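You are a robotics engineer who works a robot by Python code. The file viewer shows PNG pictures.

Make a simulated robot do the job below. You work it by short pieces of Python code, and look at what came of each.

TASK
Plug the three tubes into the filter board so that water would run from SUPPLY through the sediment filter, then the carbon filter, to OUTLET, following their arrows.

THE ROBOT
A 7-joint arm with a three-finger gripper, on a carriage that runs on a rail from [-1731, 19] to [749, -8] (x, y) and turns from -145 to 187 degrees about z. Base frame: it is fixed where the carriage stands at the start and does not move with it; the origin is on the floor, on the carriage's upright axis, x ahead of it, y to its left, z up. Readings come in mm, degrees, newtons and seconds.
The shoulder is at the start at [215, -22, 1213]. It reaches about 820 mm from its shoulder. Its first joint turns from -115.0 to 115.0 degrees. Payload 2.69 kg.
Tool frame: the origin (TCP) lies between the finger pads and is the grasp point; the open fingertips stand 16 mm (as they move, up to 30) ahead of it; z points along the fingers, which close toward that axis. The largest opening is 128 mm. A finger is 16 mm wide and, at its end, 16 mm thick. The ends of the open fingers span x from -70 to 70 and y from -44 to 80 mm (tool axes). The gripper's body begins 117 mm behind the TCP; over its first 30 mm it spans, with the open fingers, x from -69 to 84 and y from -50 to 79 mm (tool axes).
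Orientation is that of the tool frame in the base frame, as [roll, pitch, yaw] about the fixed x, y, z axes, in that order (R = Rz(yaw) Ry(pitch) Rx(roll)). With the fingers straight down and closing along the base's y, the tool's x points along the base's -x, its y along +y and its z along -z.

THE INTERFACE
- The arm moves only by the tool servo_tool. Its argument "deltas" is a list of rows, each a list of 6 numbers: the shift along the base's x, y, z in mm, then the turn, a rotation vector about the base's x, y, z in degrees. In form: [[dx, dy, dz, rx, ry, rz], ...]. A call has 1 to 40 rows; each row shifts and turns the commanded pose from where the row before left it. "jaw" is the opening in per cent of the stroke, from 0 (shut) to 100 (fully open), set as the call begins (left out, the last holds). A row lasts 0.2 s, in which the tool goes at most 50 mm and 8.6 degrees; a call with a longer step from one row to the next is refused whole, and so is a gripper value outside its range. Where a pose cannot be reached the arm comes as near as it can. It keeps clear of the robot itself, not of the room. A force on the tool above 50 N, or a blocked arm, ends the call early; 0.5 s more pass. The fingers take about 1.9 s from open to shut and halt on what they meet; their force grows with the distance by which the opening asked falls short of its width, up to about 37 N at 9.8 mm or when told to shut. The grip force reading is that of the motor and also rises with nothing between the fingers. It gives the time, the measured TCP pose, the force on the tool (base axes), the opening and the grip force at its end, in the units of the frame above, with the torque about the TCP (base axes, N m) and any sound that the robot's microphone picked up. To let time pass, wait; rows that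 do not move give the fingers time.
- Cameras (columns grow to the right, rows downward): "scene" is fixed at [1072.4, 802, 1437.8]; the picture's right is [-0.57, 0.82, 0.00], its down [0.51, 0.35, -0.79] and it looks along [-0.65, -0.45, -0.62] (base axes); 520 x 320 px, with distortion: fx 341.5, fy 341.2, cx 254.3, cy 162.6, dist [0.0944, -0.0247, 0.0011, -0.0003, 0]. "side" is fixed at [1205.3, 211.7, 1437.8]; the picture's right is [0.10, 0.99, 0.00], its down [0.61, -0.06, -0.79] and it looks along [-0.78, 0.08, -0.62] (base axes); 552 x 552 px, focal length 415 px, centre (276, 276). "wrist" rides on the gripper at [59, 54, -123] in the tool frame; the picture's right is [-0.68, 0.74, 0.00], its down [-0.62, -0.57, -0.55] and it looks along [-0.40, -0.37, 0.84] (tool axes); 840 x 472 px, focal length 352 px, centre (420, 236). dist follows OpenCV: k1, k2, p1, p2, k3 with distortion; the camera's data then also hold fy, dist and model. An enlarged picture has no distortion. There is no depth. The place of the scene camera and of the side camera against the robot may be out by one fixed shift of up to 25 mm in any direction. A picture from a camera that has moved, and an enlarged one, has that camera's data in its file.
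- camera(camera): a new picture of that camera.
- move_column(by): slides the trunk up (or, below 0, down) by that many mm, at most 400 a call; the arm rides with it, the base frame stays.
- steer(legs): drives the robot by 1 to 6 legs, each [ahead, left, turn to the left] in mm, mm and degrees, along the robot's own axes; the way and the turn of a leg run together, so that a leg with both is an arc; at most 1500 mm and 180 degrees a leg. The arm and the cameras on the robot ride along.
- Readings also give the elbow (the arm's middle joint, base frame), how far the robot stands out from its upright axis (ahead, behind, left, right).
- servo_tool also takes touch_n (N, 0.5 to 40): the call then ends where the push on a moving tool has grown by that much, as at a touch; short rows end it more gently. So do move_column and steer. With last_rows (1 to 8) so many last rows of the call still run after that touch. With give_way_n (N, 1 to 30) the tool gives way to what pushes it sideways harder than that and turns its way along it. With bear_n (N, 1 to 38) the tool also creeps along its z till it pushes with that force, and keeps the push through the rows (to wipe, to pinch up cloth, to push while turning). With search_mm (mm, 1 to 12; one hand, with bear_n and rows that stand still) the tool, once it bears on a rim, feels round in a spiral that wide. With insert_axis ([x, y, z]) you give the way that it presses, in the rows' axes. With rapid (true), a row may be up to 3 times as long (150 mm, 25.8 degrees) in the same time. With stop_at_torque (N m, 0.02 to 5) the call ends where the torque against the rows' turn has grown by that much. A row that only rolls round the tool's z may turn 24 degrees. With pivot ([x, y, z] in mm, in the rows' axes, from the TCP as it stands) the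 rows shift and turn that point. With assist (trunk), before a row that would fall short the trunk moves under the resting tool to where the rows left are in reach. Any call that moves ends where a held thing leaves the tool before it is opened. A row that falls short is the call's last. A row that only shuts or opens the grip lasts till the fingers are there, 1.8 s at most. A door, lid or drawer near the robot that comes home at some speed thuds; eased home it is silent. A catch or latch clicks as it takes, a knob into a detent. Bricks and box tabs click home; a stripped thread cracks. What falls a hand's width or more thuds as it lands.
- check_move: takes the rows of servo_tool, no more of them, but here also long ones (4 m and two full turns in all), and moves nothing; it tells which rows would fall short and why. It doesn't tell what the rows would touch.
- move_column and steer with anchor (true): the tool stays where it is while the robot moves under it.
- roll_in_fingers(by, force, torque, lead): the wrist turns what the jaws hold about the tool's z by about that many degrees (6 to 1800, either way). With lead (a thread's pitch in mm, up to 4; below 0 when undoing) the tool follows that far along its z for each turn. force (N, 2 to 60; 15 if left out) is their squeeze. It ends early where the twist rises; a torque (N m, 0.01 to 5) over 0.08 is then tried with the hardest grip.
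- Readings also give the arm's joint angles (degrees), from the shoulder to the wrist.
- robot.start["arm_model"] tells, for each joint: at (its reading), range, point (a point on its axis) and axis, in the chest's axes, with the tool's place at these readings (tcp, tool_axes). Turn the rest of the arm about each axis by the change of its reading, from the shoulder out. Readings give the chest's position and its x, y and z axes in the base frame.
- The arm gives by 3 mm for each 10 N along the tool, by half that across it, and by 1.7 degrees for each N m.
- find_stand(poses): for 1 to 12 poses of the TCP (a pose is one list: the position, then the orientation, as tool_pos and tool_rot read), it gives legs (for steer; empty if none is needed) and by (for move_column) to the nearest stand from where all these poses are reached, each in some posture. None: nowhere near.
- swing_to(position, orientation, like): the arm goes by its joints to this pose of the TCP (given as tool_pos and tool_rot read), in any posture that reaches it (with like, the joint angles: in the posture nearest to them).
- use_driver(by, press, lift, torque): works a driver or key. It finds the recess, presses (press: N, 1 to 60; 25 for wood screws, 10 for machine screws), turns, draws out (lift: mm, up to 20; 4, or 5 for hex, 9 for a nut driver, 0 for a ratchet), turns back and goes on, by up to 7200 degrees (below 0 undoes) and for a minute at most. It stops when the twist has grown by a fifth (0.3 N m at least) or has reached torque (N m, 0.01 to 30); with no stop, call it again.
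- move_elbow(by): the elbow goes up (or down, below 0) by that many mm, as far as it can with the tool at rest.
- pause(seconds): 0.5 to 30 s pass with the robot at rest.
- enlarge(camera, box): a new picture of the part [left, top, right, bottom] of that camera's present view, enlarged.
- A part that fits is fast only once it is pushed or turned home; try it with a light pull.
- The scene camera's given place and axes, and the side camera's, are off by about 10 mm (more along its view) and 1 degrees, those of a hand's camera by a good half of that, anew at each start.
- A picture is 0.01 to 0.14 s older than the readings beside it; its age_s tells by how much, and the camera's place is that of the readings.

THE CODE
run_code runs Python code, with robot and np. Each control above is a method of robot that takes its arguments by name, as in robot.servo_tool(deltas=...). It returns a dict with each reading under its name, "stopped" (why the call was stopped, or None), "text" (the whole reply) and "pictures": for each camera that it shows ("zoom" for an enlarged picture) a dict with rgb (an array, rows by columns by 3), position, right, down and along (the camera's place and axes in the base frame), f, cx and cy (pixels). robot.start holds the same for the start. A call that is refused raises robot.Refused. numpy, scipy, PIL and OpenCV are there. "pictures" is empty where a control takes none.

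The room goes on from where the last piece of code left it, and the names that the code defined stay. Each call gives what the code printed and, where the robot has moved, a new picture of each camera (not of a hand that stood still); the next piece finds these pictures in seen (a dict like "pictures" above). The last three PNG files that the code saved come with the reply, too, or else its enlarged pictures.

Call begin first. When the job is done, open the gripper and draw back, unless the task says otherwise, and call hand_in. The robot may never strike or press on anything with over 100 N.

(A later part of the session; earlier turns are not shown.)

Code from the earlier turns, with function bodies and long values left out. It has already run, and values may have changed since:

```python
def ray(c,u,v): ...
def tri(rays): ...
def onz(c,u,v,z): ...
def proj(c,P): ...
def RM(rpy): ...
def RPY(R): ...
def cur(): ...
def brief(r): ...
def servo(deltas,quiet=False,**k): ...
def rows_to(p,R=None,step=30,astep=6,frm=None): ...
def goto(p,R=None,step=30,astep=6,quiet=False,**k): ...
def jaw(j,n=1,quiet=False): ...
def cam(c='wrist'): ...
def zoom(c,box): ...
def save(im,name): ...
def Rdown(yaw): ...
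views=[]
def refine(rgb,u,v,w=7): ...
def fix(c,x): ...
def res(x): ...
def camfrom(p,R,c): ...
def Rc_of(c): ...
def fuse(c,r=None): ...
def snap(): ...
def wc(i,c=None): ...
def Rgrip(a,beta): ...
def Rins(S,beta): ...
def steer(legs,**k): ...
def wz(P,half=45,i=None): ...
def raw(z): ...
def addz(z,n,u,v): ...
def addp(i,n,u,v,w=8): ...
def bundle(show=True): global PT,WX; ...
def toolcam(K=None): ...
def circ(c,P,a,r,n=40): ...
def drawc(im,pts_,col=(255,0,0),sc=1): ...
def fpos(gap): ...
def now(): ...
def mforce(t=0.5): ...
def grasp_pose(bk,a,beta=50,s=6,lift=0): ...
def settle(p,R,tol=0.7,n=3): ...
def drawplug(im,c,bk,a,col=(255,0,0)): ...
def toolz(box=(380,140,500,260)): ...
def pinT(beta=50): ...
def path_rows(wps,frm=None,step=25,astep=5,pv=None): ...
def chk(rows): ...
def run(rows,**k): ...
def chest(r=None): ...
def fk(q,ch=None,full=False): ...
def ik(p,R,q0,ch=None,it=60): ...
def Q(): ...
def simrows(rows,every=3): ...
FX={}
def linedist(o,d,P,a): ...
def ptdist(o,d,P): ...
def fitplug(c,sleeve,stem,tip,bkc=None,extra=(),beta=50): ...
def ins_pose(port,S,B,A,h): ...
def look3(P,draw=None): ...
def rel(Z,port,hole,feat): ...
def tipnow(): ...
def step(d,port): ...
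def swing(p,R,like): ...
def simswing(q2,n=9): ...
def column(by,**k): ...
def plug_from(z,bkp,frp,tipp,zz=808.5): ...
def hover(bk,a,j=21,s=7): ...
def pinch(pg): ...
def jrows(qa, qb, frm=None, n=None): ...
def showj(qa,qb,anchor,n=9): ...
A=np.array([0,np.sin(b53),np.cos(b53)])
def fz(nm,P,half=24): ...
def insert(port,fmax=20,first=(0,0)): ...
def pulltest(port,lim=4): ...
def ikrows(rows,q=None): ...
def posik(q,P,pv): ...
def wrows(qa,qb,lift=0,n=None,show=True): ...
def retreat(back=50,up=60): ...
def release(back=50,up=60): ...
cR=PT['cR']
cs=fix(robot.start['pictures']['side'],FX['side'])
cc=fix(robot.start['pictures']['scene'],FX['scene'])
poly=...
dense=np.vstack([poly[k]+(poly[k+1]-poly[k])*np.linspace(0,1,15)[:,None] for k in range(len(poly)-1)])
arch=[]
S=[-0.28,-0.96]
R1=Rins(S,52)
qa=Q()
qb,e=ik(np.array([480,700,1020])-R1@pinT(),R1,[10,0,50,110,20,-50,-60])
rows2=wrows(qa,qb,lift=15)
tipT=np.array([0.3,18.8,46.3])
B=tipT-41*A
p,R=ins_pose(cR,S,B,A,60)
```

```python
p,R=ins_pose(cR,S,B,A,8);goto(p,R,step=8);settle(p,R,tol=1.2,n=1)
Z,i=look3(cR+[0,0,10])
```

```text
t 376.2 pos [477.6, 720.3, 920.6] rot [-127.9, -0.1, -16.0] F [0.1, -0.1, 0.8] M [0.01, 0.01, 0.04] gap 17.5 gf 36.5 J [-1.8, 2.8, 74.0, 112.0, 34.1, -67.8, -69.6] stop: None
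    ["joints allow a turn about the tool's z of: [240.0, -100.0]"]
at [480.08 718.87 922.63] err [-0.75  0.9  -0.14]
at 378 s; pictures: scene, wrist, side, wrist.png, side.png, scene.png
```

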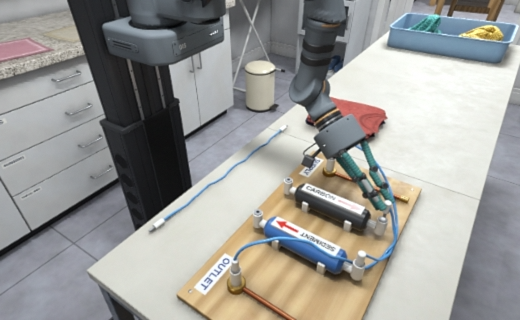

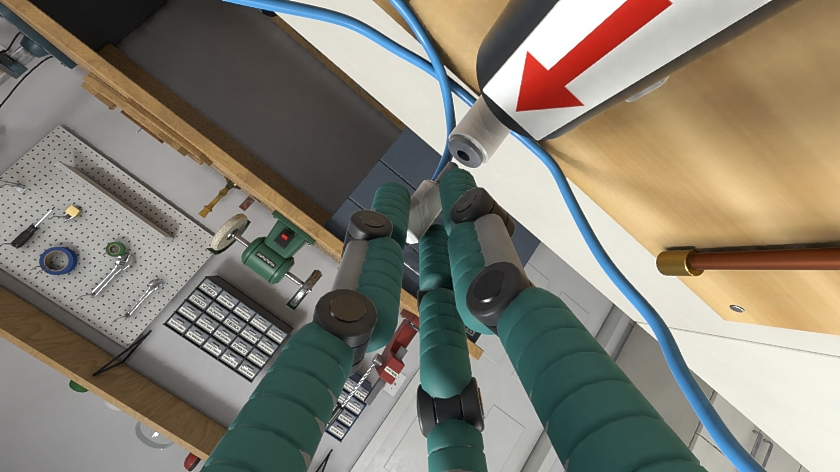

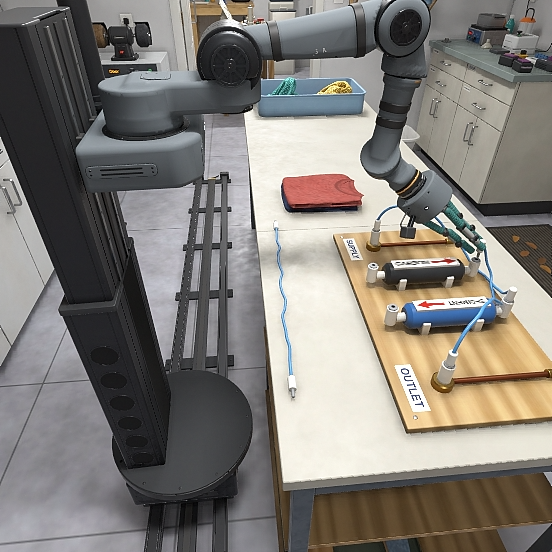

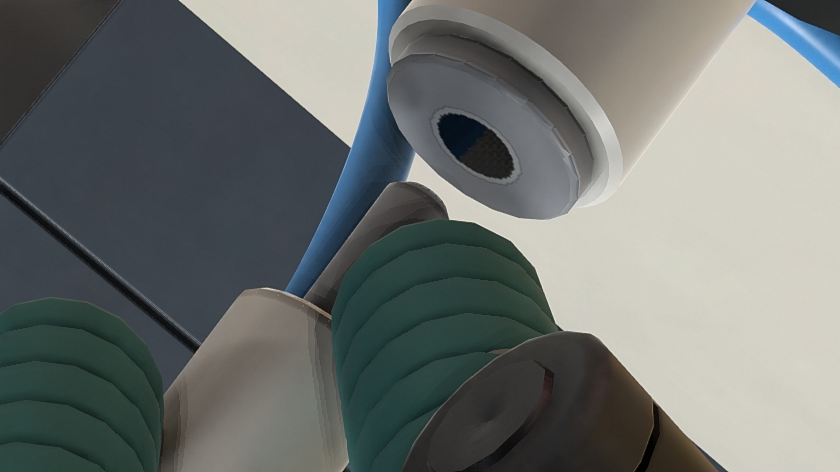

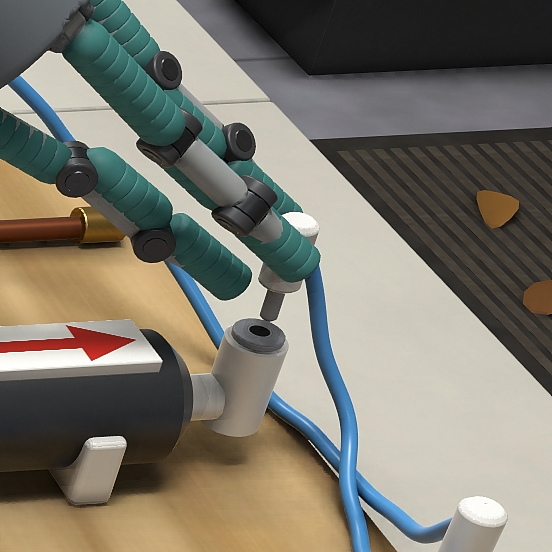

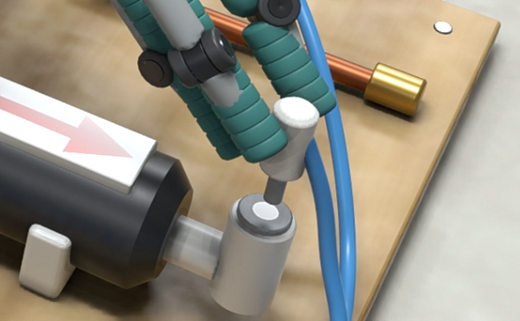

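```python
hole=dict(wrist=(476,147),side=(259,330),scene=(265,211))
T=rel(Z,cR,hole,dict(wrist=(420,206),side=(269,315),scene=(272,199)))
K=rel(Z,cR,hole,dict(side=(301,221),scene=(296,110)))
pf,Rf=views[i]['pf'],views[i]['Rf']
print('tip in tool',Rf.T@(T-pf),'model rel',pf+Rf@tipT-cR,(T-K)/np.linalg.norm(T-K),np.linalg.norm(T-K))
```

```text
rel [0.57 1.17 7.04] [0.36 0.35 0.17]
rel [ 1.55 -0.18 50.45] [0.2 0.2]
tip in tool [-0.37 18.5  48.44] model rel [ 0.7  -0.81  8.12] [-0.02  0.03 -1.  ] 43.440073133365836
at 378 s; pictures: none, as the robot has not moved
```

```python
tipT=Rf.T@(T-pf)
servo([[-0.5,-1.1,-3,-1.2,-0.8,0],[0]*6],pivot=[float(x) for x in Rf@tipT],quiet=True)
ok=insert(cR)
Z,i=look3(cR+[0,0,5])
```

```text
tip [-0.36  0.72  1.33] F [-0.05  0.18  0.13] M [-0.02, 0.01, 0.03] gap 17.5  
tip [-0.06 -0.18 -0.77] F [-0.17  0.13  0.56] M [0.04, 0.01, 0.0] gap 17.5  
tip [ 0.12  1.   -0.37] F [-0.33 -0.1   0.09] M [0.01, -0.06, -0.03] gap 17.5  
tip [ 0.64  0.52 -1.17] F [-0.36  0.02  0.09] M [0.01, 0.02, -0.01] gap 17.5  
tip [ 0.26  0.4  -3.43] F [-0.62 -0.17  1.66] M [0.05, -0.01, 0.01] gap 17.5  
tip [ 0.43 -0.43 -4.64] F [-0.85 -0.25  2.96] M [0.08, -0.02, 0.01] gap 17.5  
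tip [-0.56  0.9  -4.15] F [-0.26 -0.71  4.55] M [0.1, -0.04, -0.02] gap 17.5  
tip [ 1.5   1.2  -6.79] F [ 0.42 -0.26  4.48] M [0.12, 0.01, 0.01] gap 17.5  
tip [ 1.1   0.4  -9.09] F [-0.27 -0.06  3.51] M [0.07, -0.01, 0.02] gap 17.5  
tip [ 1.34  0.4  -9.45] F [ 0.   -0.07  5.24] M [0.13, 0.01, 0.01] gap 17.5  
tip [  0.49   0.4  -11.1 ] F [-0.31 -0.31  6.83] M [0.17, -0.05, -0.01] gap 17.5  
tip [  0.51   0.47 -11.35] F [-0.18 -0.46  8.3 ] M [0.18, -0.05, -0.02] gap 17.5  
tip [  0.85   1.21 -10.81] F [-0.09 -0.9   9.49] M [0.19, -0.07, 0.02] gap 17.5  
tip [  0.67   1.39 -11.21] F [-0.09 -1.36 10.87] M [0.21, -0.09, -0.02] gap 17.5  
tip [ -0.33   1.06 -11.62] F [-0.16 -2.02 12.25] M [0.24, -0.08, -0.01] gap 17.5  
tip [  0.14   1.79 -14.76] F [ 0.19 -1.96 11.04] M [0.2, -0.08, -0.02] gap 17.5  ['heard: snap']
tip [ -0.14   1.14 -16.37] F [ 0.26 -0.02 11.19] M [0.28, -0.07, -0.01] gap 17.5  
tip [  0.01   1.   -16.47] F [ 0.64 -0.25 12.66] M [0.34, -0.09, -0.01] gap 17.5  
tip [ -0.1    1.08 -16.52] F [ 1.16 -1.55 15.42] M [0.32, -0.13, -0.04] gap 17.5  
tip [ -0.1    1.08 -16.62] F [ 1.33 -1.85 17.13] M [0.37, -0.1, -0.02] gap 17.5  
tip [ -0.09   1.5  -16.63] F [ 1.4  -2.07 20.41] M [0.45, -0.17, -0.03] gap 17.5  
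snap True
at 403 s; pictures: scene, wrist, side, wrist.png, side.png, scene.png
```

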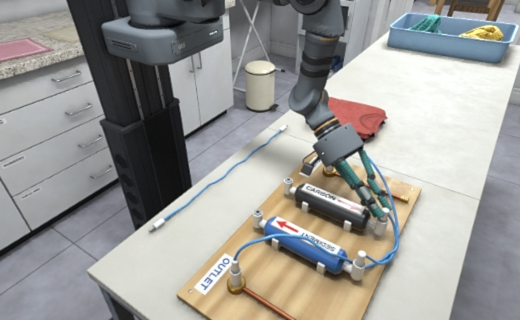

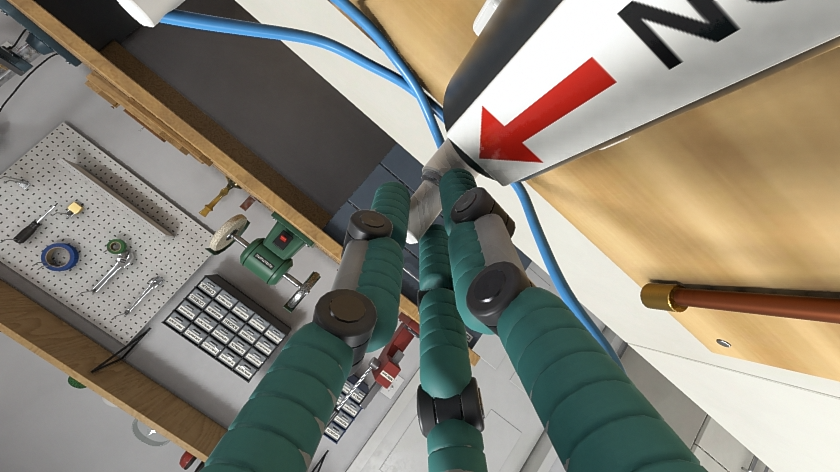

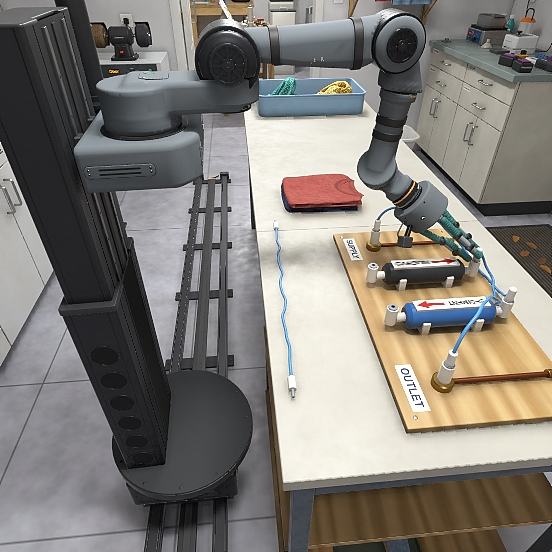

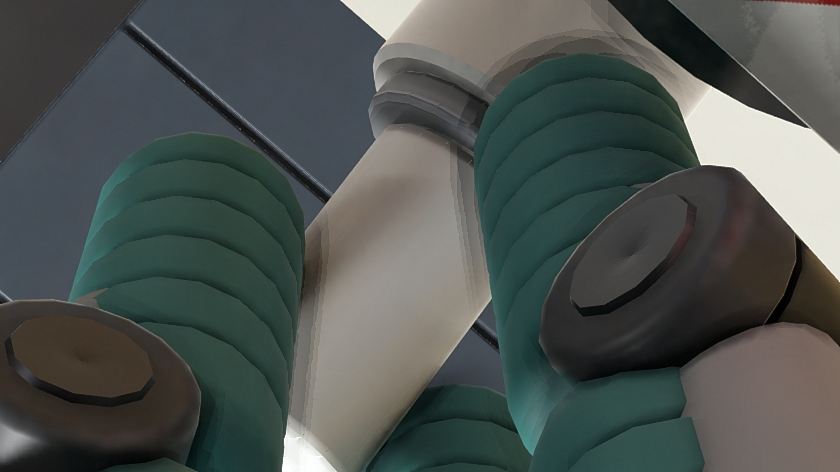

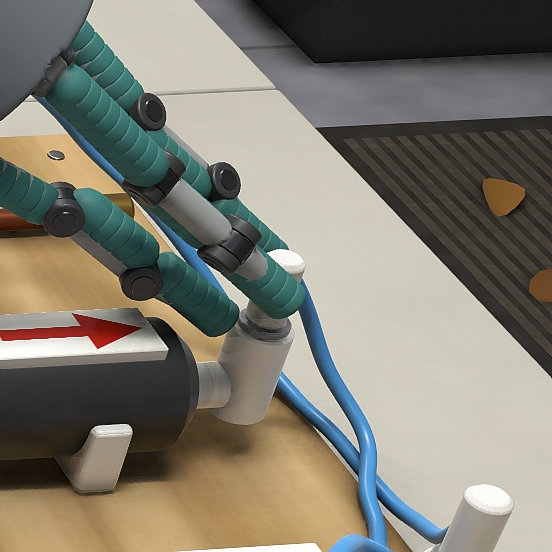

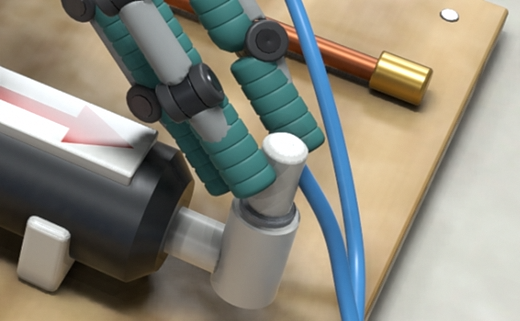

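```python
def pulltest(port):
    F,r=step([0,0,8],port)
    for k in range(6):
        F,r=step([0,0,min(3,max(1,(F[2]+5)*0.4))],port)
        if F[2]<-3.5:break
    servo([[0,0,F[2]*0.3,0,0,0]],quiet=True)
pulltest(cR)
jaw(19,2)
servo([[0,0,3,0,0,0]],quiet=True)
retreat(50,150)
```

```text
tip [ -0.06   0.99 -16.65] F [0.64 1.41 5.29] M [0.19, -0.02, 0.0] gap 17.5  
tip [  0.01   0.81 -16.65] F [0.39 2.75 1.94] M [0.13, 0.01, -0.01] gap 17.5  
tip [ -0.24   0.47 -16.68] F [ 0.44  4.12 -3.1 ] M [0.03, 0.06, 0.02] gap 17.5  
tip [ -0.16   0.17 -16.62] F [ 0.31  4.11 -4.72] M [0.0, 0.01, 0.03] gap 17.5  
t 410.2 pos [479.8, 718.4, 900.9] rot [-128.9, -1.2, -16.0] F [0.3, -0.1, -0.5] M [0.01, 0.01, 0.05] gap 24.6 gf 0.2 J [-1.8, 2.8, 77.2, 108.7, 34.3, -66.6, -71.1] stop: None
    ['mean force: [-0.13, 0.11, -0.43]', "joints allow a turn about the tool's z of: [240.0, -100.0]"]
t 413.5 pos [466.5, 678.9, 1085.6] rot [-129.0, -1.1, -16.0] F [-0.8, 1.1, -0.1] M [-0.03, -0.01, 0.01] gap 24.6 gf 0.1 J [-3.4, 2.5, 37.3, 137.2, 35.1, -53.6, -79.7] stop: None
    ["joints allow a turn about the tool's z of: [250.0, -90.0]"]
at 414 s; pictures: scene, wrist, side
```

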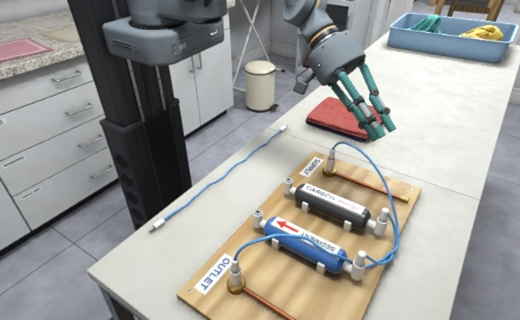

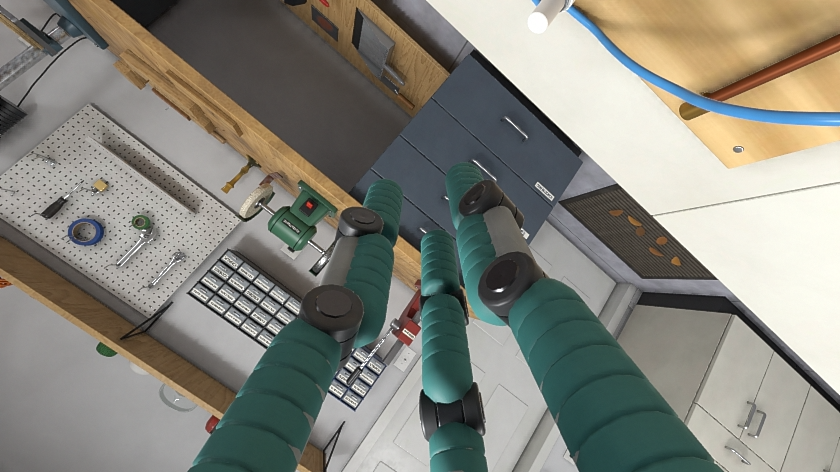

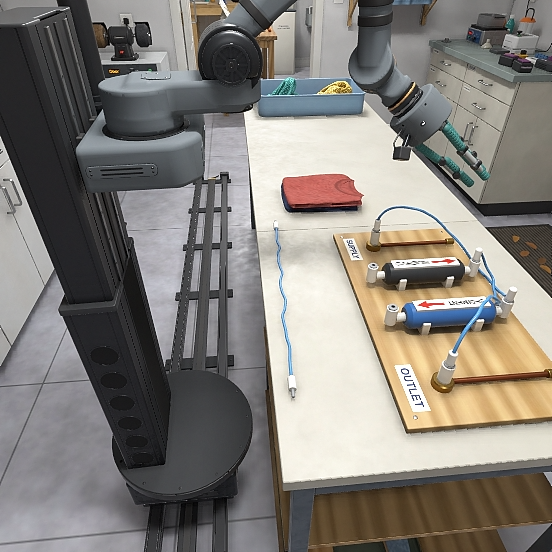

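```python
sL=PT['sL'];cL=PT['cL']
for bx in (520,600,680):
  for cz in (1230,1290):
    ch=(np.array([bx,-5,cz]),chest()[1])
    pg,Rg=grasp_pose([725,292,808.5],[1,-0.05,0])
    R1=Rins([0.8,-0.6],52);p1=sL+[0,0,30]-R1@pinT()
    a_=ik(pg,Rg,[-40,50,80,130,-120,50,-60],ch);b_=ik(p1,R1,[40,10,70,114,-84,-60,-74],ch)
    print(bx,cz,np.round(a_[0]),round(a_[1]),'|',np.round(b_[0]),round(b_[1]))
```

```text
520 1230 [ -55.  100.   74.  130. -164.   69.  -87.] 2 | [ 38.  13.  65. 124. -80. -59. -86.] 0
520 1290 [  -3.   26.  101.  137. -164.   91.  -61.] 27 | [ 38.  13.  78. 115. -77. -59. -90.] 0
600 1230 [ -40.   62.   83.  145. -162.   82.  -63.] 0 | [  28.   17.   67.  136.  -62.  -62. -102.] 0
600 1290 [ -38.   59.   95.  133. -161.   80.  -63.] 0 | [  28.   18.   79.  126.  -60.  -62. -105.] 0
680 1230 [ -54.   54.   80.  142. -143.   62.  -49.] 0 | [  15.   21.   70.  144.  -46.  -71. -110.] 0
680 1290 [ -53.   52.   92.  130. -142.   61.  -49.] 0 | [  15.   22.   83.  133.  -44.  -72. -112.] 0
at 414 s; pictures: none, as the robot has not moved
```

```python
servo([[0,-15,20,0,0,0]]*2,quiet=True)
steer([[0,-250,0]]);print(chest()[0])
p=np.array([740,420,1070.]);R=Rgrip([1,-0.05,0],50)
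q,e=ik(p,R,[-45,45,40,135,-90,45,-100]);print(q,e);simswing(q)
```

```text
t 416.6 pos [719.2, 645.9, 1126.5] rot [-128.9, -1.0, -16.1] F [0.1, -0.3, 0.2] M [0.0, -0.01, -0.02] gap 24.6 gf 0.0 J [-3.7, 2.8, 25.7, 144.8, 35.3, -49.2, -83.1] stop: None
base [680.3, -6.0, 91.3]
[ 681.3   -7.2 1283. ]
[ -41.58   40.27   32.38  136.8   -85.09   49.19 -119.05] 0.0012460820754037428
[ 720.  647. 1127.] [ 0.23  0.75 -0.63]
[ 663.  625. 1090.] [ 0.07  0.66 -0.75]
[ 622.  587. 1059.] [-0.03  0.52 -0.86]
[ 601.  539. 1034.] [-0.06  0.35 -0.94]
[ 603.  491. 1018.] [-0.01  0.18 -0.98]
[ 623.  450. 1013.] [ 0.11  0.04 -0.99]
[ 658.  423. 1020.] [ 0.27 -0.05 -0.96]
[ 700.  412. 1040.] [ 0.46 -0.08 -0.88]
[ 740.  420. 1070.] [ 0.64 -0.03 -0.77]
at 417 s; pictures: scene, wrist, side
```

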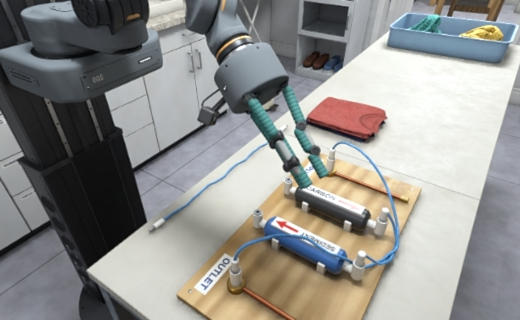

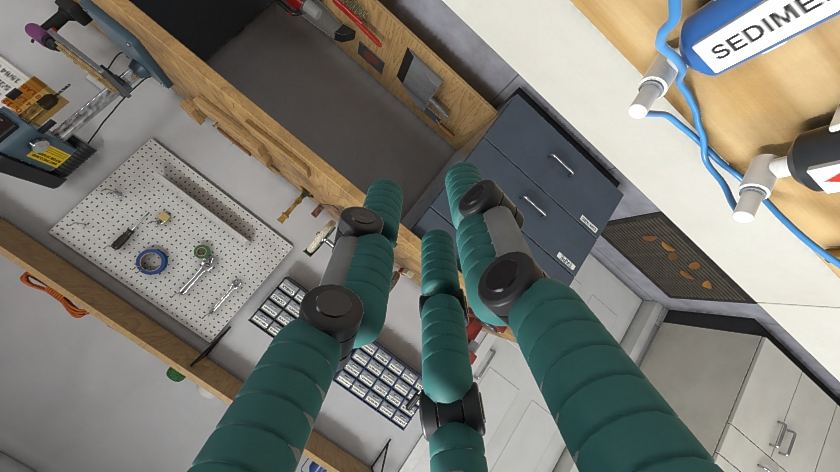

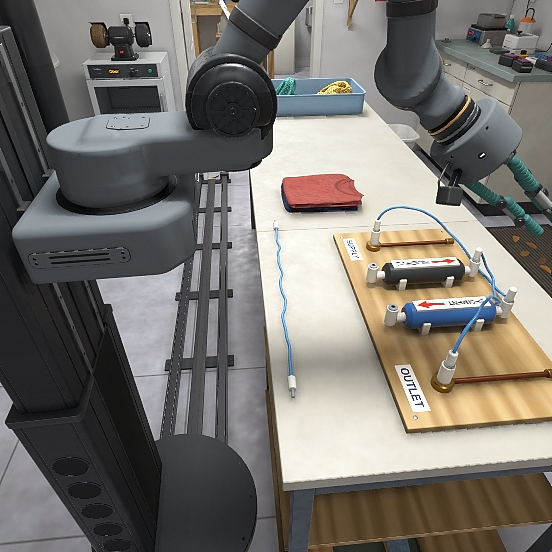

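```python
swing(p,R,q)
rows=rows_to([698,302,900],R);r=chk(rows)
if 'every row' in r['text']:
    run(rows,jaw=50)
    i1=snap();z=wz([738,290,808.5],40,i1)
```

```text
t 419.9 pos [740.1, 420.9, 1069.7] rot [140.1, -0.1, 87.0] F [0.3, 0.2, -0.4] M [0.01, -0.01, 0.02] gap 24.6 gf 0.0 J [-42.8, 42.0, 32.6, 136.1, -85.1, 49.3, -119.6] stop: None
every row is in reach
t 421.8 pos [699.3, 300.5, 901.2] rot [139.7, -0.2, 87.0] F [-0.3, -0.8, -0.1] M [0.03, 0.0, -0.01] gap 63.6 gf 0.1 J [-73.1, 71.7, 67.5, 136.7, -125.1, 51.0, -67.1] stop: None
    ["joints allow a turn about the tool's z of: [140.0, -150.0]"]
at 422 s; pictures: scene, wrist, side, 460_zoom.png
```

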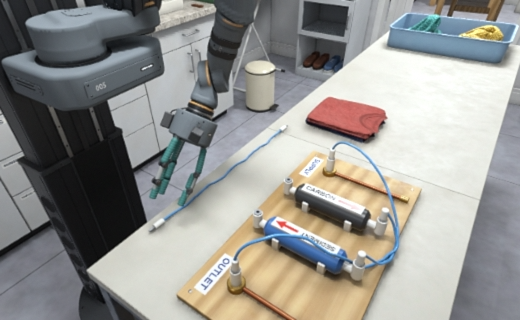

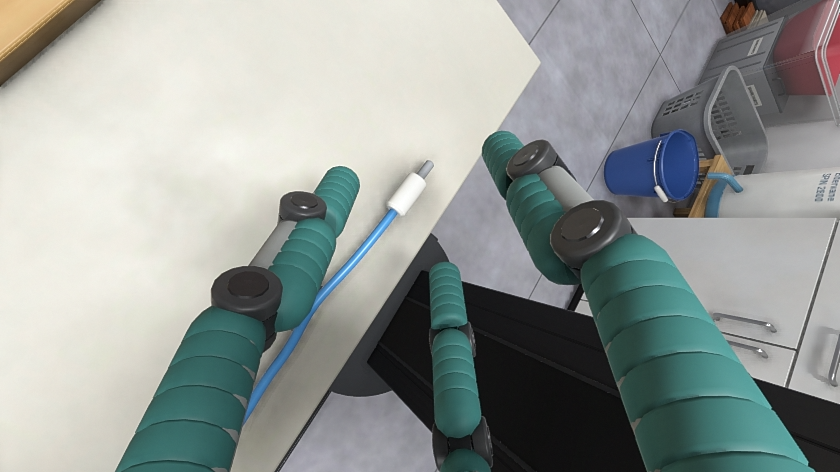

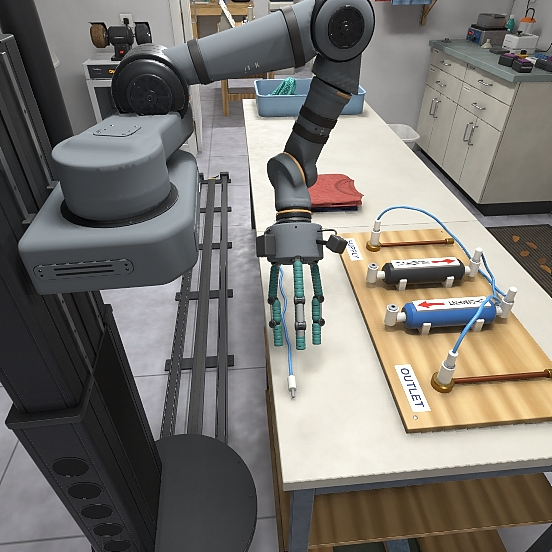

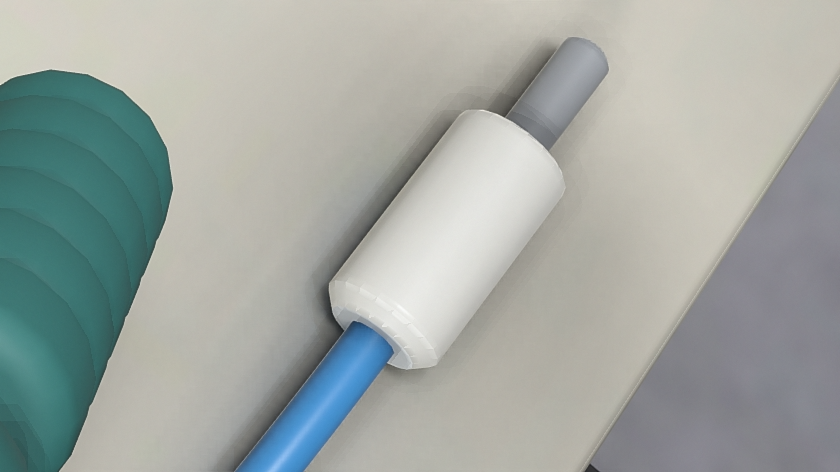

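```python
bk,a=plug_from(z,(384,323),(514,150),(589,55))
pg,Rg=grasp_pose(bk,a,s=6.5);r=chk(rows_to(pg,Rg))
if 'every row' in r['text']:
    pg,Rg,z=hover(bk,a,s=6.5)
```

```text
bk [727.63 288.18 808.5 ] a [ 1.   -0.06  0.  ] [ 1.   -0.05  0.  ] len 25.615364589049637 40.65214407019149
every row is in reach
t 423.4 pos [725.2, 287.4, 851.2] rot [140.0, 0.2, 86.9] F [0.5, -0.2, 0.1] M [0.02, 0.0, -0.01] gap 26.3 gf 0.0 J [-72.7, 78.9, 79.0, 130.6, -136.6, 57.0, -64.6] stop: None
    ["joints allow a turn about the tool's z of: [150.0, -160.0]"]
at [723.82 289.18 849.21] err [ 1.15 -0.85  1.14]
at 424 s; pictures: scene, wrist, side, a.png
```

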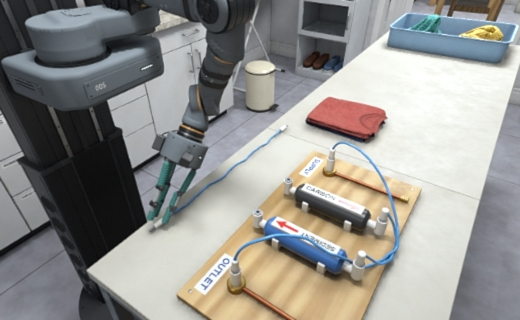

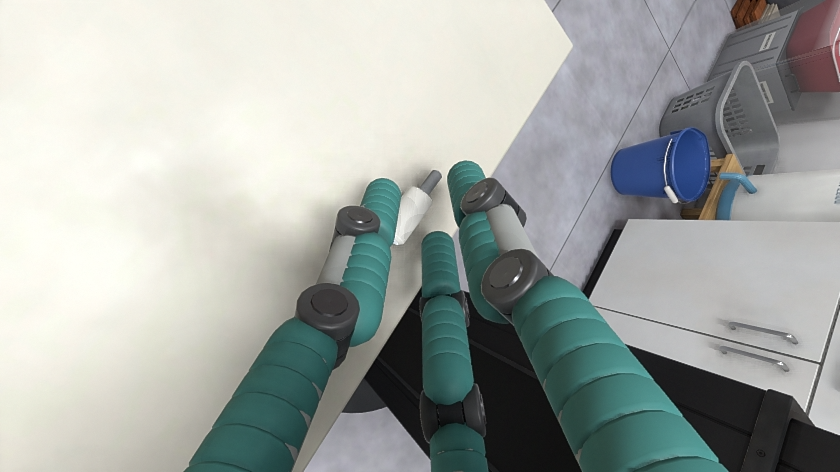

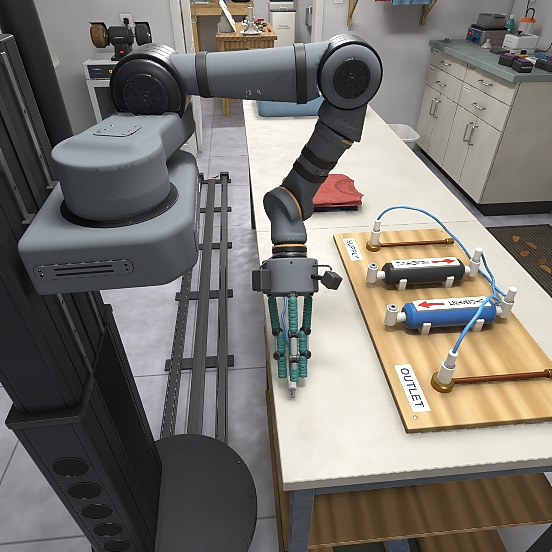

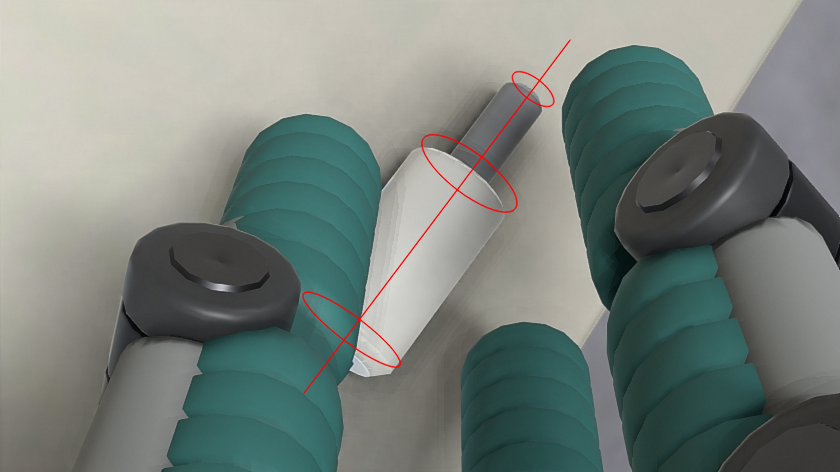

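```python
if pinch(pg):
    servo([[0,0,5,0,0,0]]*4+[[0,4,15,0,0,0]]*2)
    tz=toolz((322,140,536,260))
    Rn=cur()[1]
    rows=path_rows([([715,400,900],Rn),([680,440,950],Rn)],step=12);r=chk(rows)
    if 'every row' in r['text']:run(rows)
    S=[0.8,-0.6];R1=Rins(S,52)
    qa=Q();qb,e=ik(np.array([630,490,955])-R1@pinT(),R1,[15,21,70,140,-46,-71,-110]);print(qa,qb,e)
    rows2=wrows(qa,qb,lift=0);print(len(rows2));r=chk(rows2[:40])
```

```text
t 427.1 pos [725.5, 290.4, 835.1] rot [140.1, 0.2, 86.9] F [0.9, 0.1, 0.5] M [-0.02, 0.01, 0.02] gap 26.3 gf 0.2 J [-72.1, 78.3, 82.2, 127.5, -136.8, 57.0, -64.4] stop: stopped in row 11: the force on the tool changed by as much as was asked; the commanded pose now lies on the row's line, as far along as the tool got
    ["joints allow a turn about the tool's z of: [160.0, -160.0]", "stopped in row 11: the force on the tool changed by as much as was asked; the commanded pose now lies on the row's line, as far along as the tool got"]
touch at [724.46 290.25 834.67] expected [724.97 288.33 833.34]
t 427.7 pos [725.4, 290.5, 834.9] rot [140.0, 0.1, 86.9] F [0.3, 0.2, 3.7] M [0.06, 0.01, 0.02] gap 26.3 gf 0.2 J [-72.2, 78.3, 82.3, 127.4, -136.8, 57.1, -64.3] stop: None
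    ['mean force: [-0.43, 0.28, 3.36]', "joints allow a turn about the tool's z of: [160.0, -160.0]"]
t 433.7 pos [726.0, 291.4, 834.0] rot [140.1, 0.2, 86.9] F [-0.7, 0.5, -0.1] M [-0.04, 0.02, 0.01] gap 17.0 gf 36.8 J [-72.2, 78.3, 82.5, 127.2, -136.8, 57.1, -64.3] stop: None
    ['mean force: [-0.06, -0.03, -0.07]', "joints allow a turn about the tool's z of: [160.0, -160.0]"]
t 435.5 pos [725.5, 298.4, 882.1] rot [140.1, 0.2, 86.9] F [-0.2, 0.4, 0.4] M [-0.01, -0.01, -0.02] gap 17.0 gf 37.1 J [-70.9, 76.6, 72.1, 135.3, -134.1, 55.3, -66.4] stop: None
    ["joints allow a turn about the tool's z of: [160.0, -130.0]"]
every row is in reach
t 439.8 pos [672.2, 440.0, 975.6] rot [140.0, 0.1, 86.9] F [0.3, 0.4, 1.0] M [0.02, -0.05, 0.01] gap 17.0 gf 37.7 J [-50.0, 39.3, 51.2, 122.5, -80.4, 49.0, -112.3] stop: None
    ["joints allow a turn about the tool's z of: [290.0, -70.0]"]
[ -50.    39.3   51.2  122.5  -80.4   49.  -112.3] [  14.84   25.42   66.25  147.    -49.02  -68.42 -112.22] 5.336942192908299
[ -42.   38.   42.  130.  -76.   33. -112.] [675. 446. 952.] [ 0.97 -0.08 -0.23]
[ -33.   36.   36.  136.  -72.   18. -112.] [669. 453. 952.] [ 0.89 -0.09 -0.44]
[ -23.   34.   34.  141.  -68.    2. -112.] [662. 461. 952.] [ 0.78 -0.1  -0.62]
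[ -14.   33.   35.  145.  -64.  -14. -112.] [656. 468. 953.] [ 0.63 -0.1  -0.77]
[  -5.   32.   39.  146.  -59.  -29. -112.] [654. 486. 954.] [ 0.47 -0.07 -0.88]
[   5.   27.   48.  146.  -55.  -45. -112.] [653. 499. 953.] [ 0.28 -0.02 -0.96]
[  14.   23.   60.  146.  -51.  -61. -112.] [643. 499. 952.] [ 0.09  0.02 -1.  ]
30
every row is in reach
at 440 s; pictures: scene, wrist, side, 478_zoom.png
```

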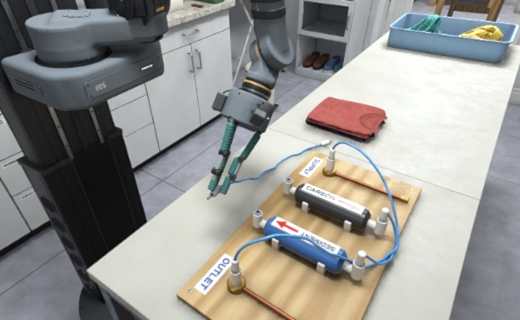

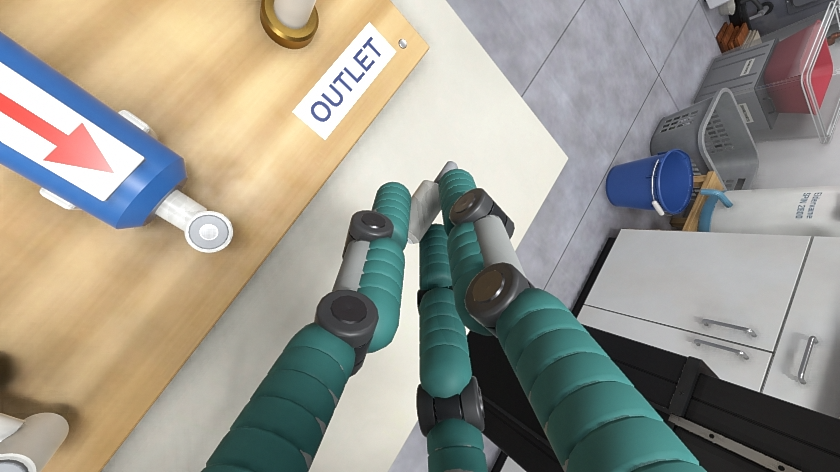

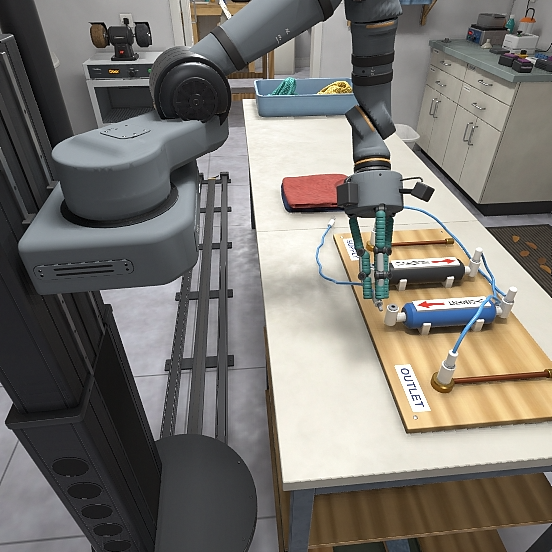

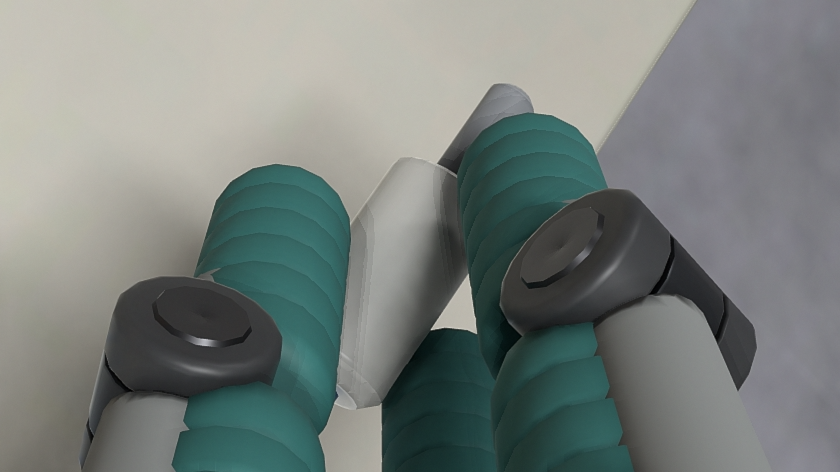

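```python
steer([[0,100,0]],anchor=True)
qa=Q();qb,e=ik(np.array([630,497,950])-R1@pinT(),R1,[28,17,70,134,-62,-62,-102]);print(qa,qb,e)
rows2=wrows(qa,qb,lift=0);print(len(rows2));r=chk(rows2[:40])
if 'every row' in r['text'] and e<1 and len(rows2)<=40:run(rows2)
```

```text
t 445.8 pos [672.2, 441.0, 975.2] rot [140.0, 0.1, 86.9] F [0.2, 0.3, -0.4] M [0.0, 0.02, 0.0] gap 17.0 gf 37.1 J [-42.6, 48.2, 50.1, 128.3, -101.1, 46.5, -104.8] stop: None
base [581.7, -7.2, 91.4]
[ -42.6   48.2   50.1  128.3 -101.1   46.5 -104.8] [ 32.04  15.41  63.13 135.3  -68.29 -60.12 -97.42] 0.03735259548668906
[ -32.   44.   42.  133.  -96.   31. -104.] [673. 448. 951.] [ 0.97 -0.11 -0.23]
[ -20.   39.   36.  137.  -91.   15. -103.] [665. 456. 951.] [ 0.88 -0.14 -0.45]
[  -8.   35.   34.  140.  -87.   -1. -102.] [658. 465. 951.] [ 0.75 -0.15 -0.64]
[   3.   30.   36.  141.  -82.  -17. -100.] [651. 473. 950.] [ 0.58 -0.15 -0.8 ]
[ 15.  25.  43. 141. -77. -32. -99.] [643. 482. 950.] [ 0.37 -0.12 -0.92]
[ 25.  20.  54. 138. -72. -48. -98.] [636. 491. 950.] [ 0.14 -0.05 -0.99]
27
every row is in reach
t 451.9 pos [650.1, 482.2, 958.6] rot [-127.8, 0.0, 52.9] F [0.1, -0.3, 0.6] M [-0.03, -0.01, 0.01] gap 17.0 gf 37.0 J [23.3, 29.7, 63.0, 133.4, -75.6, -58.4, -95.5] stop: None
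    ["joints allow a turn about the tool's z of: [270.0, -150.0]"]
at 452 s; pictures: scene, wrist, side
```

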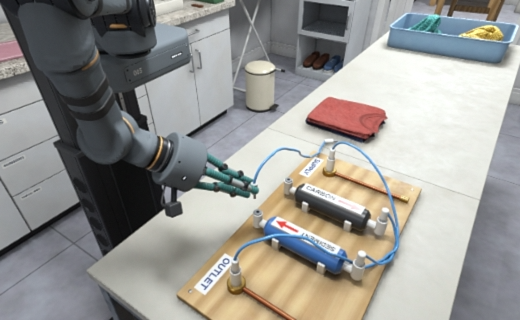

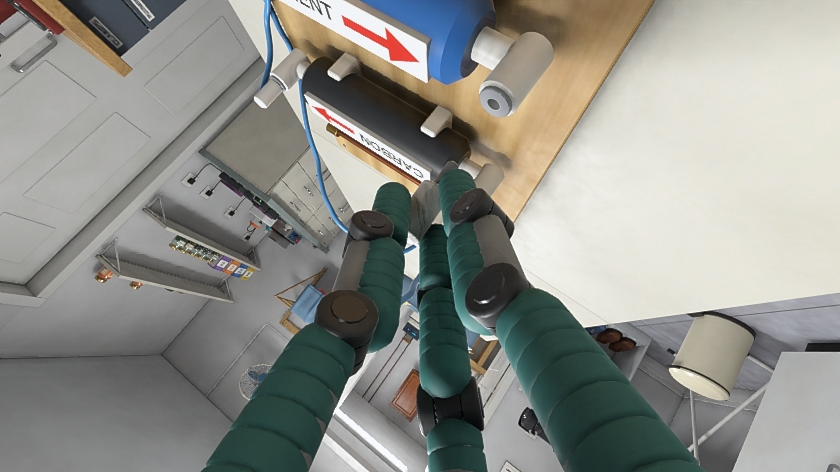

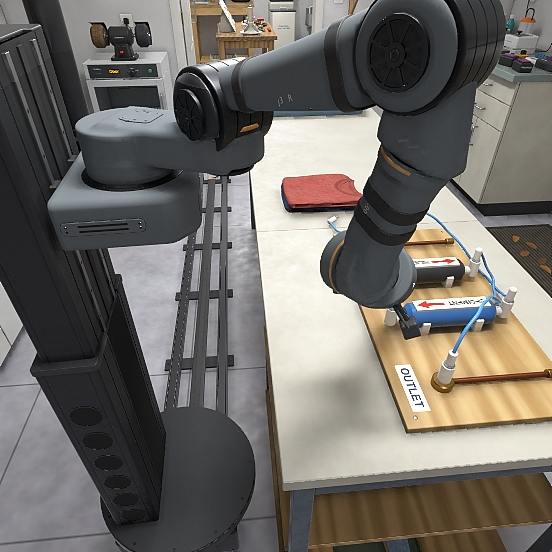

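```python
tipT=np.array([0.0,18.3,47.5]);B=tipT-41*A
p,R=ins_pose(sL,S,B,A,30);goto(p,R,step=12,quiet=True)
p,R=ins_pose(sL,S,B,A,8);goto(p,R,step=12);settle(p,R,tol=1.2,n=1)
i=snap();Z=dict(wrist=wz(sL+[0,0,10],40,i),scene=fz('scene',sL+[0,0,25]))
```

```text
t 456.9 pos [645.9, 487.1, 922.8] rot [-127.8, -0.2, 53.0] F [-0.8, -0.2, -0.9] M [0.01, -0.03, 0.04] gap 17.0 gf 36.7 J [21.9, 30.3, 70.8, 127.9, -72.7, -58.6, -98.3] stop: None
    ["joints allow a turn about the tool's z of: [270.0, -150.0]"]
at [644.36 486.77 922.17] err [0.61 0.1  0.49]
at 459 s; pictures: scene, wrist, side, 493_zoom.png, 494_zoom.png
```

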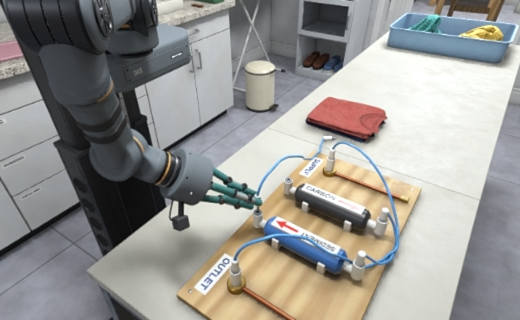

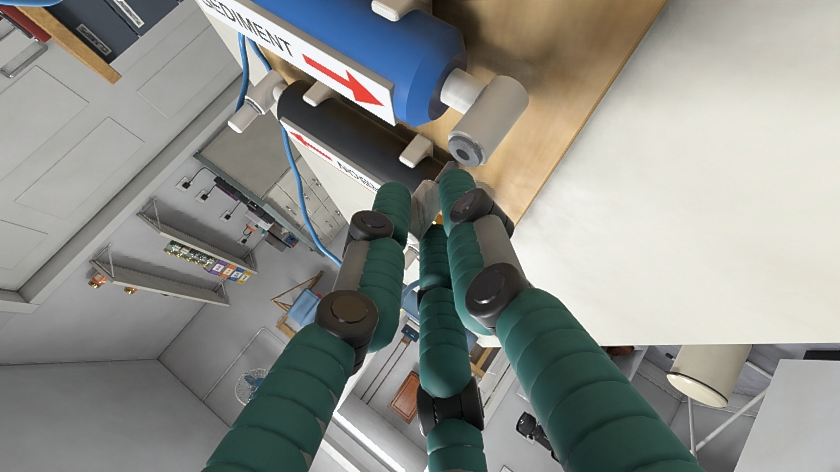

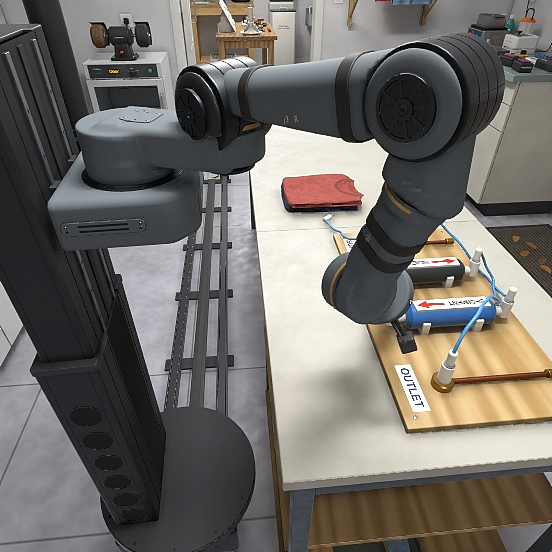

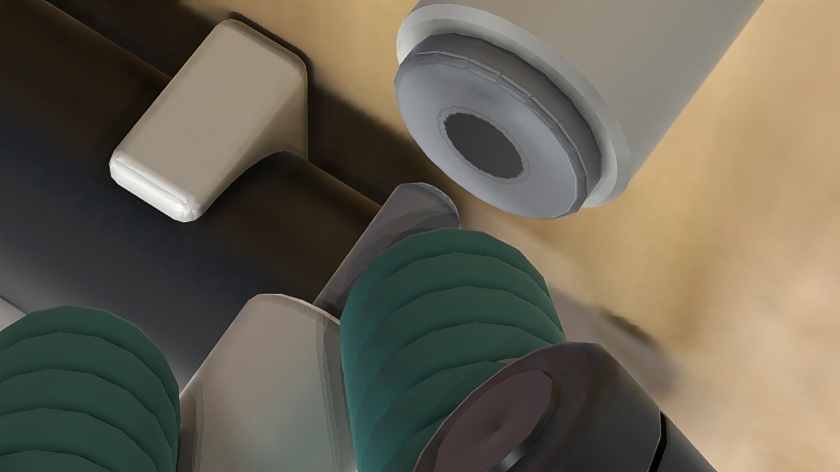

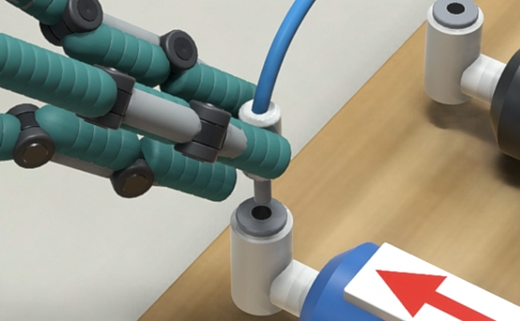

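```python
T=rel(Z,sL,dict(wrist=(484,146),scene=(261,212)),dict(wrist=(429,207),scene=(263,199)))
pf,Rf=views[i]['pf'],views[i]['Rf']
print('tip in tool',Rf.T@(T-pf))
o,d=ray(Z['scene'],259,109);e=ptdist(*ray(Z['scene'],261,212),sL);print('back offset',ptdist(o+e,d,T+[0,0,43.5]))
tipT=Rf.T@(T-pf);d=(sL-T)[:2]
if np.linalg.norm(d)<2.5:
    servo([[d[0]*0.9,d[1]*0.9,-3,0,0,0],[0]*6],quiet=True)
    ok=insert(sL)
    i=snap();Z=dict(wrist=wz(sL+[0,0,5],40,i),scene=fz('scene',sL+[0,0,25]))
```

```text
rel [-0.21  0.68  6.99] [0.09 0.09]
tip in tool [ 0.75 18.67 47.91]
back offset [-0.64  1.53 -0.34]
tip [ 1.81 -0.07  2.4 ] F [ 0.13 -0.06  0.18] M [0.01, -0.05, 0.01] gap 17.0  
tip [ 1.41 -0.27  1.9 ] F [ 0.08  0.   -0.33] M [-0.03, -0.03, -0.02] gap 17.0  
tip [ 0.71  0.63 -0.  ] F [ 0.01 -0.12 -0.46] M [-0.01, -0.03, 0.01] gap 17.0  
tip [ 0.71  0.33 -0.8 ] F [-0.07  0.29 -0.16] M [0.0, -0.03, 0.01] gap 17.0  
tip [ 0.51 -0.17 -2.  ] F [ 0.17 -0.1  -0.02] M [0.01, -0.05, -0.05] gap 17.0  
tip [-0.    0.53 -3.96] F [-0.33  0.41  1.09] M [0.04, 0.0, 0.01] gap 17.0  
tip [-0.52 -0.16 -4.32] F [0.03 0.58 3.42] M [0.07, 0.06, -0.01] gap 17.0  
tip [ 1.05  0.92 -6.07] F [-0.07  0.85  4.58] M [0.12, 0.09, -0.01] gap 17.0  
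tip [ 1.38  0.34 -7.22] F [-0.73  0.98  3.28] M [0.08, 0.03, 0.01] gap 17.0  
tip [ 0.18  0.74 -8.72] F [0.19 1.19 4.26] M [0.12, 0.05, -0.02] gap 17.0  
tip [  0.77   1.05 -10.27] F [0.12 0.93 6.41] M [0.14, 0.07, -0.04] gap 17.0  
tip [ -0.24   1.26 -10.47] F [ 1.49 -0.38  8.89] M [0.08, 0.14, -0.01] gap 17.0  
tip [ -0.3    1.31 -10.93] F [ 1.11 -0.22 10.61] M [0.17, 0.2, -0.06] gap 17.0  
tip [  0.46   0.86 -11.57] F [ 0.9   0.17 12.67] M [0.21, 0.23, -0.02] gap 17.0  
tip [  0.38  -0.04 -15.12] F [0.2  1.92 9.82] M [0.18, 0.14, -0.06] gap 17.0  ['heard: snap']
tip [  0.33   0.3  -16.42] F [-0.79  1.02  9.46] M [0.16, 0.21, -0.01] gap 17.0  
tip [  0.28   0.35 -16.53] F [-0.52  0.95 12.88] M [0.18, 0.3, -0.01] gap 17.0  
tip [  0.13   0.36 -16.64] F [ 0.94  2.48 18.54] M [0.28, 0.35, -0.08] gap 17.0  
tip [  0.54   2.   -15.59] F [ 1.18  0.77 21.13] M [0.29, 0.38, -0.01] gap 17.0  
snap True
at 481 s; pictures: scene, wrist, side, 517_zoom.png, 518_zoom.png
```

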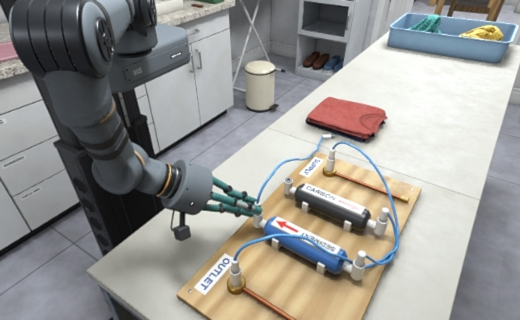

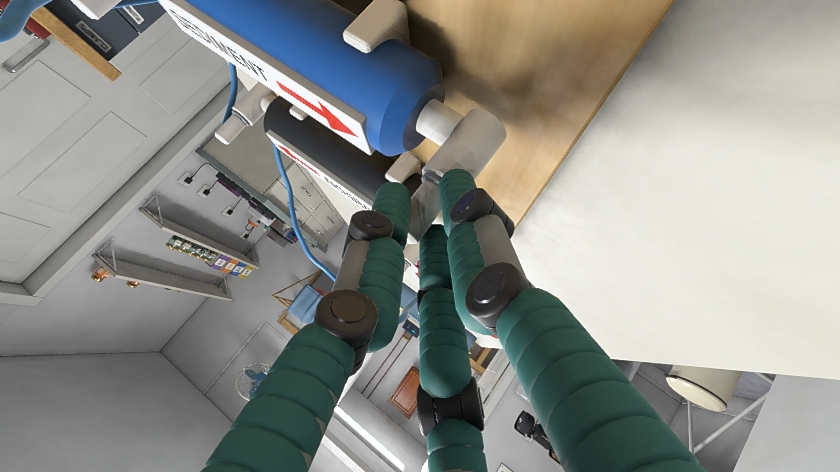

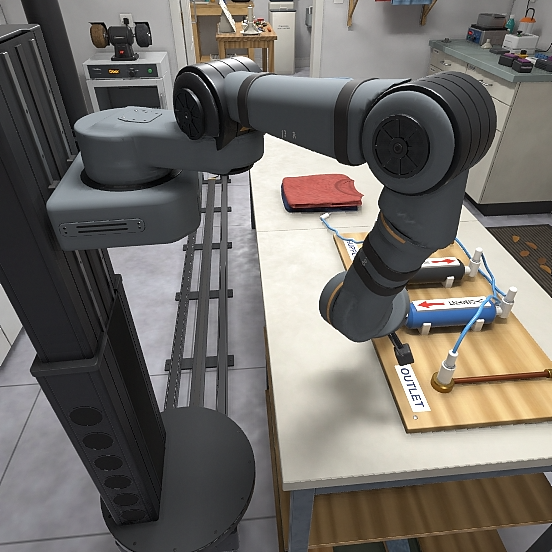

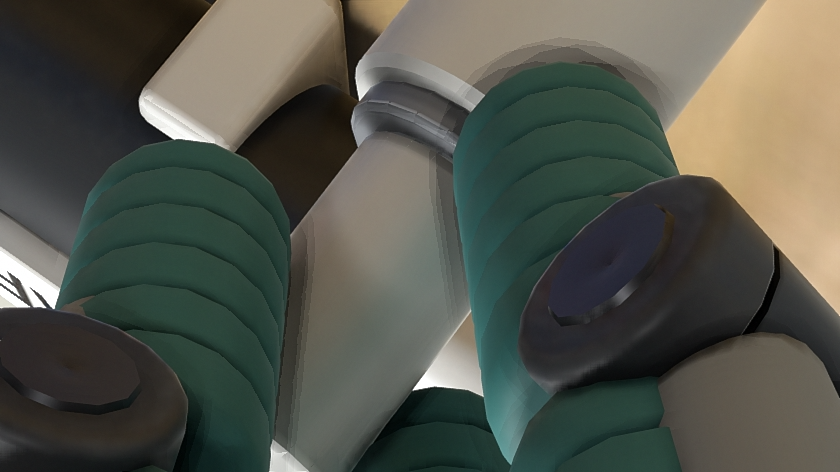

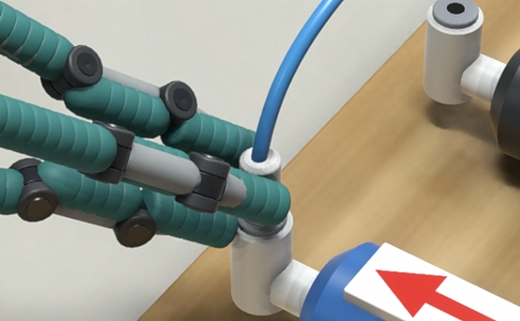

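```python
pulltest(sL)
release(60,170)
za=fz('side',[200,470,810]);zb=fz('scene',[200,470,810],30)
```

```text
tip [ -0.18   2.03 -16.39] F [0.2  0.76 0.66] M [0.05, 0.02, 0.01] gap 17.0  
tip [ -0.23   2.1  -16.23] F [ 0.05 -1.02 -7.06] M [-0.16, -0.14, 0.04] gap 17.0  
t 488.6 pos [682.8, 459.2, 1105.0] rot [-128.4, 0.1, 53.1] F [-0.5, 0.5, -0.1] M [-0.01, -0.02, 0.04] gap 30.9 gf 0.1 J [35.1, 19.5, 27.4, 143.0, -95.6, -64.2, -61.3] stop: None
    ["joints allow a turn about the tool's z of: [230.0, -110.0]"]
at 489 s; pictures: scene, wrist, side, 525_zoom.png, 526_zoom.png
```

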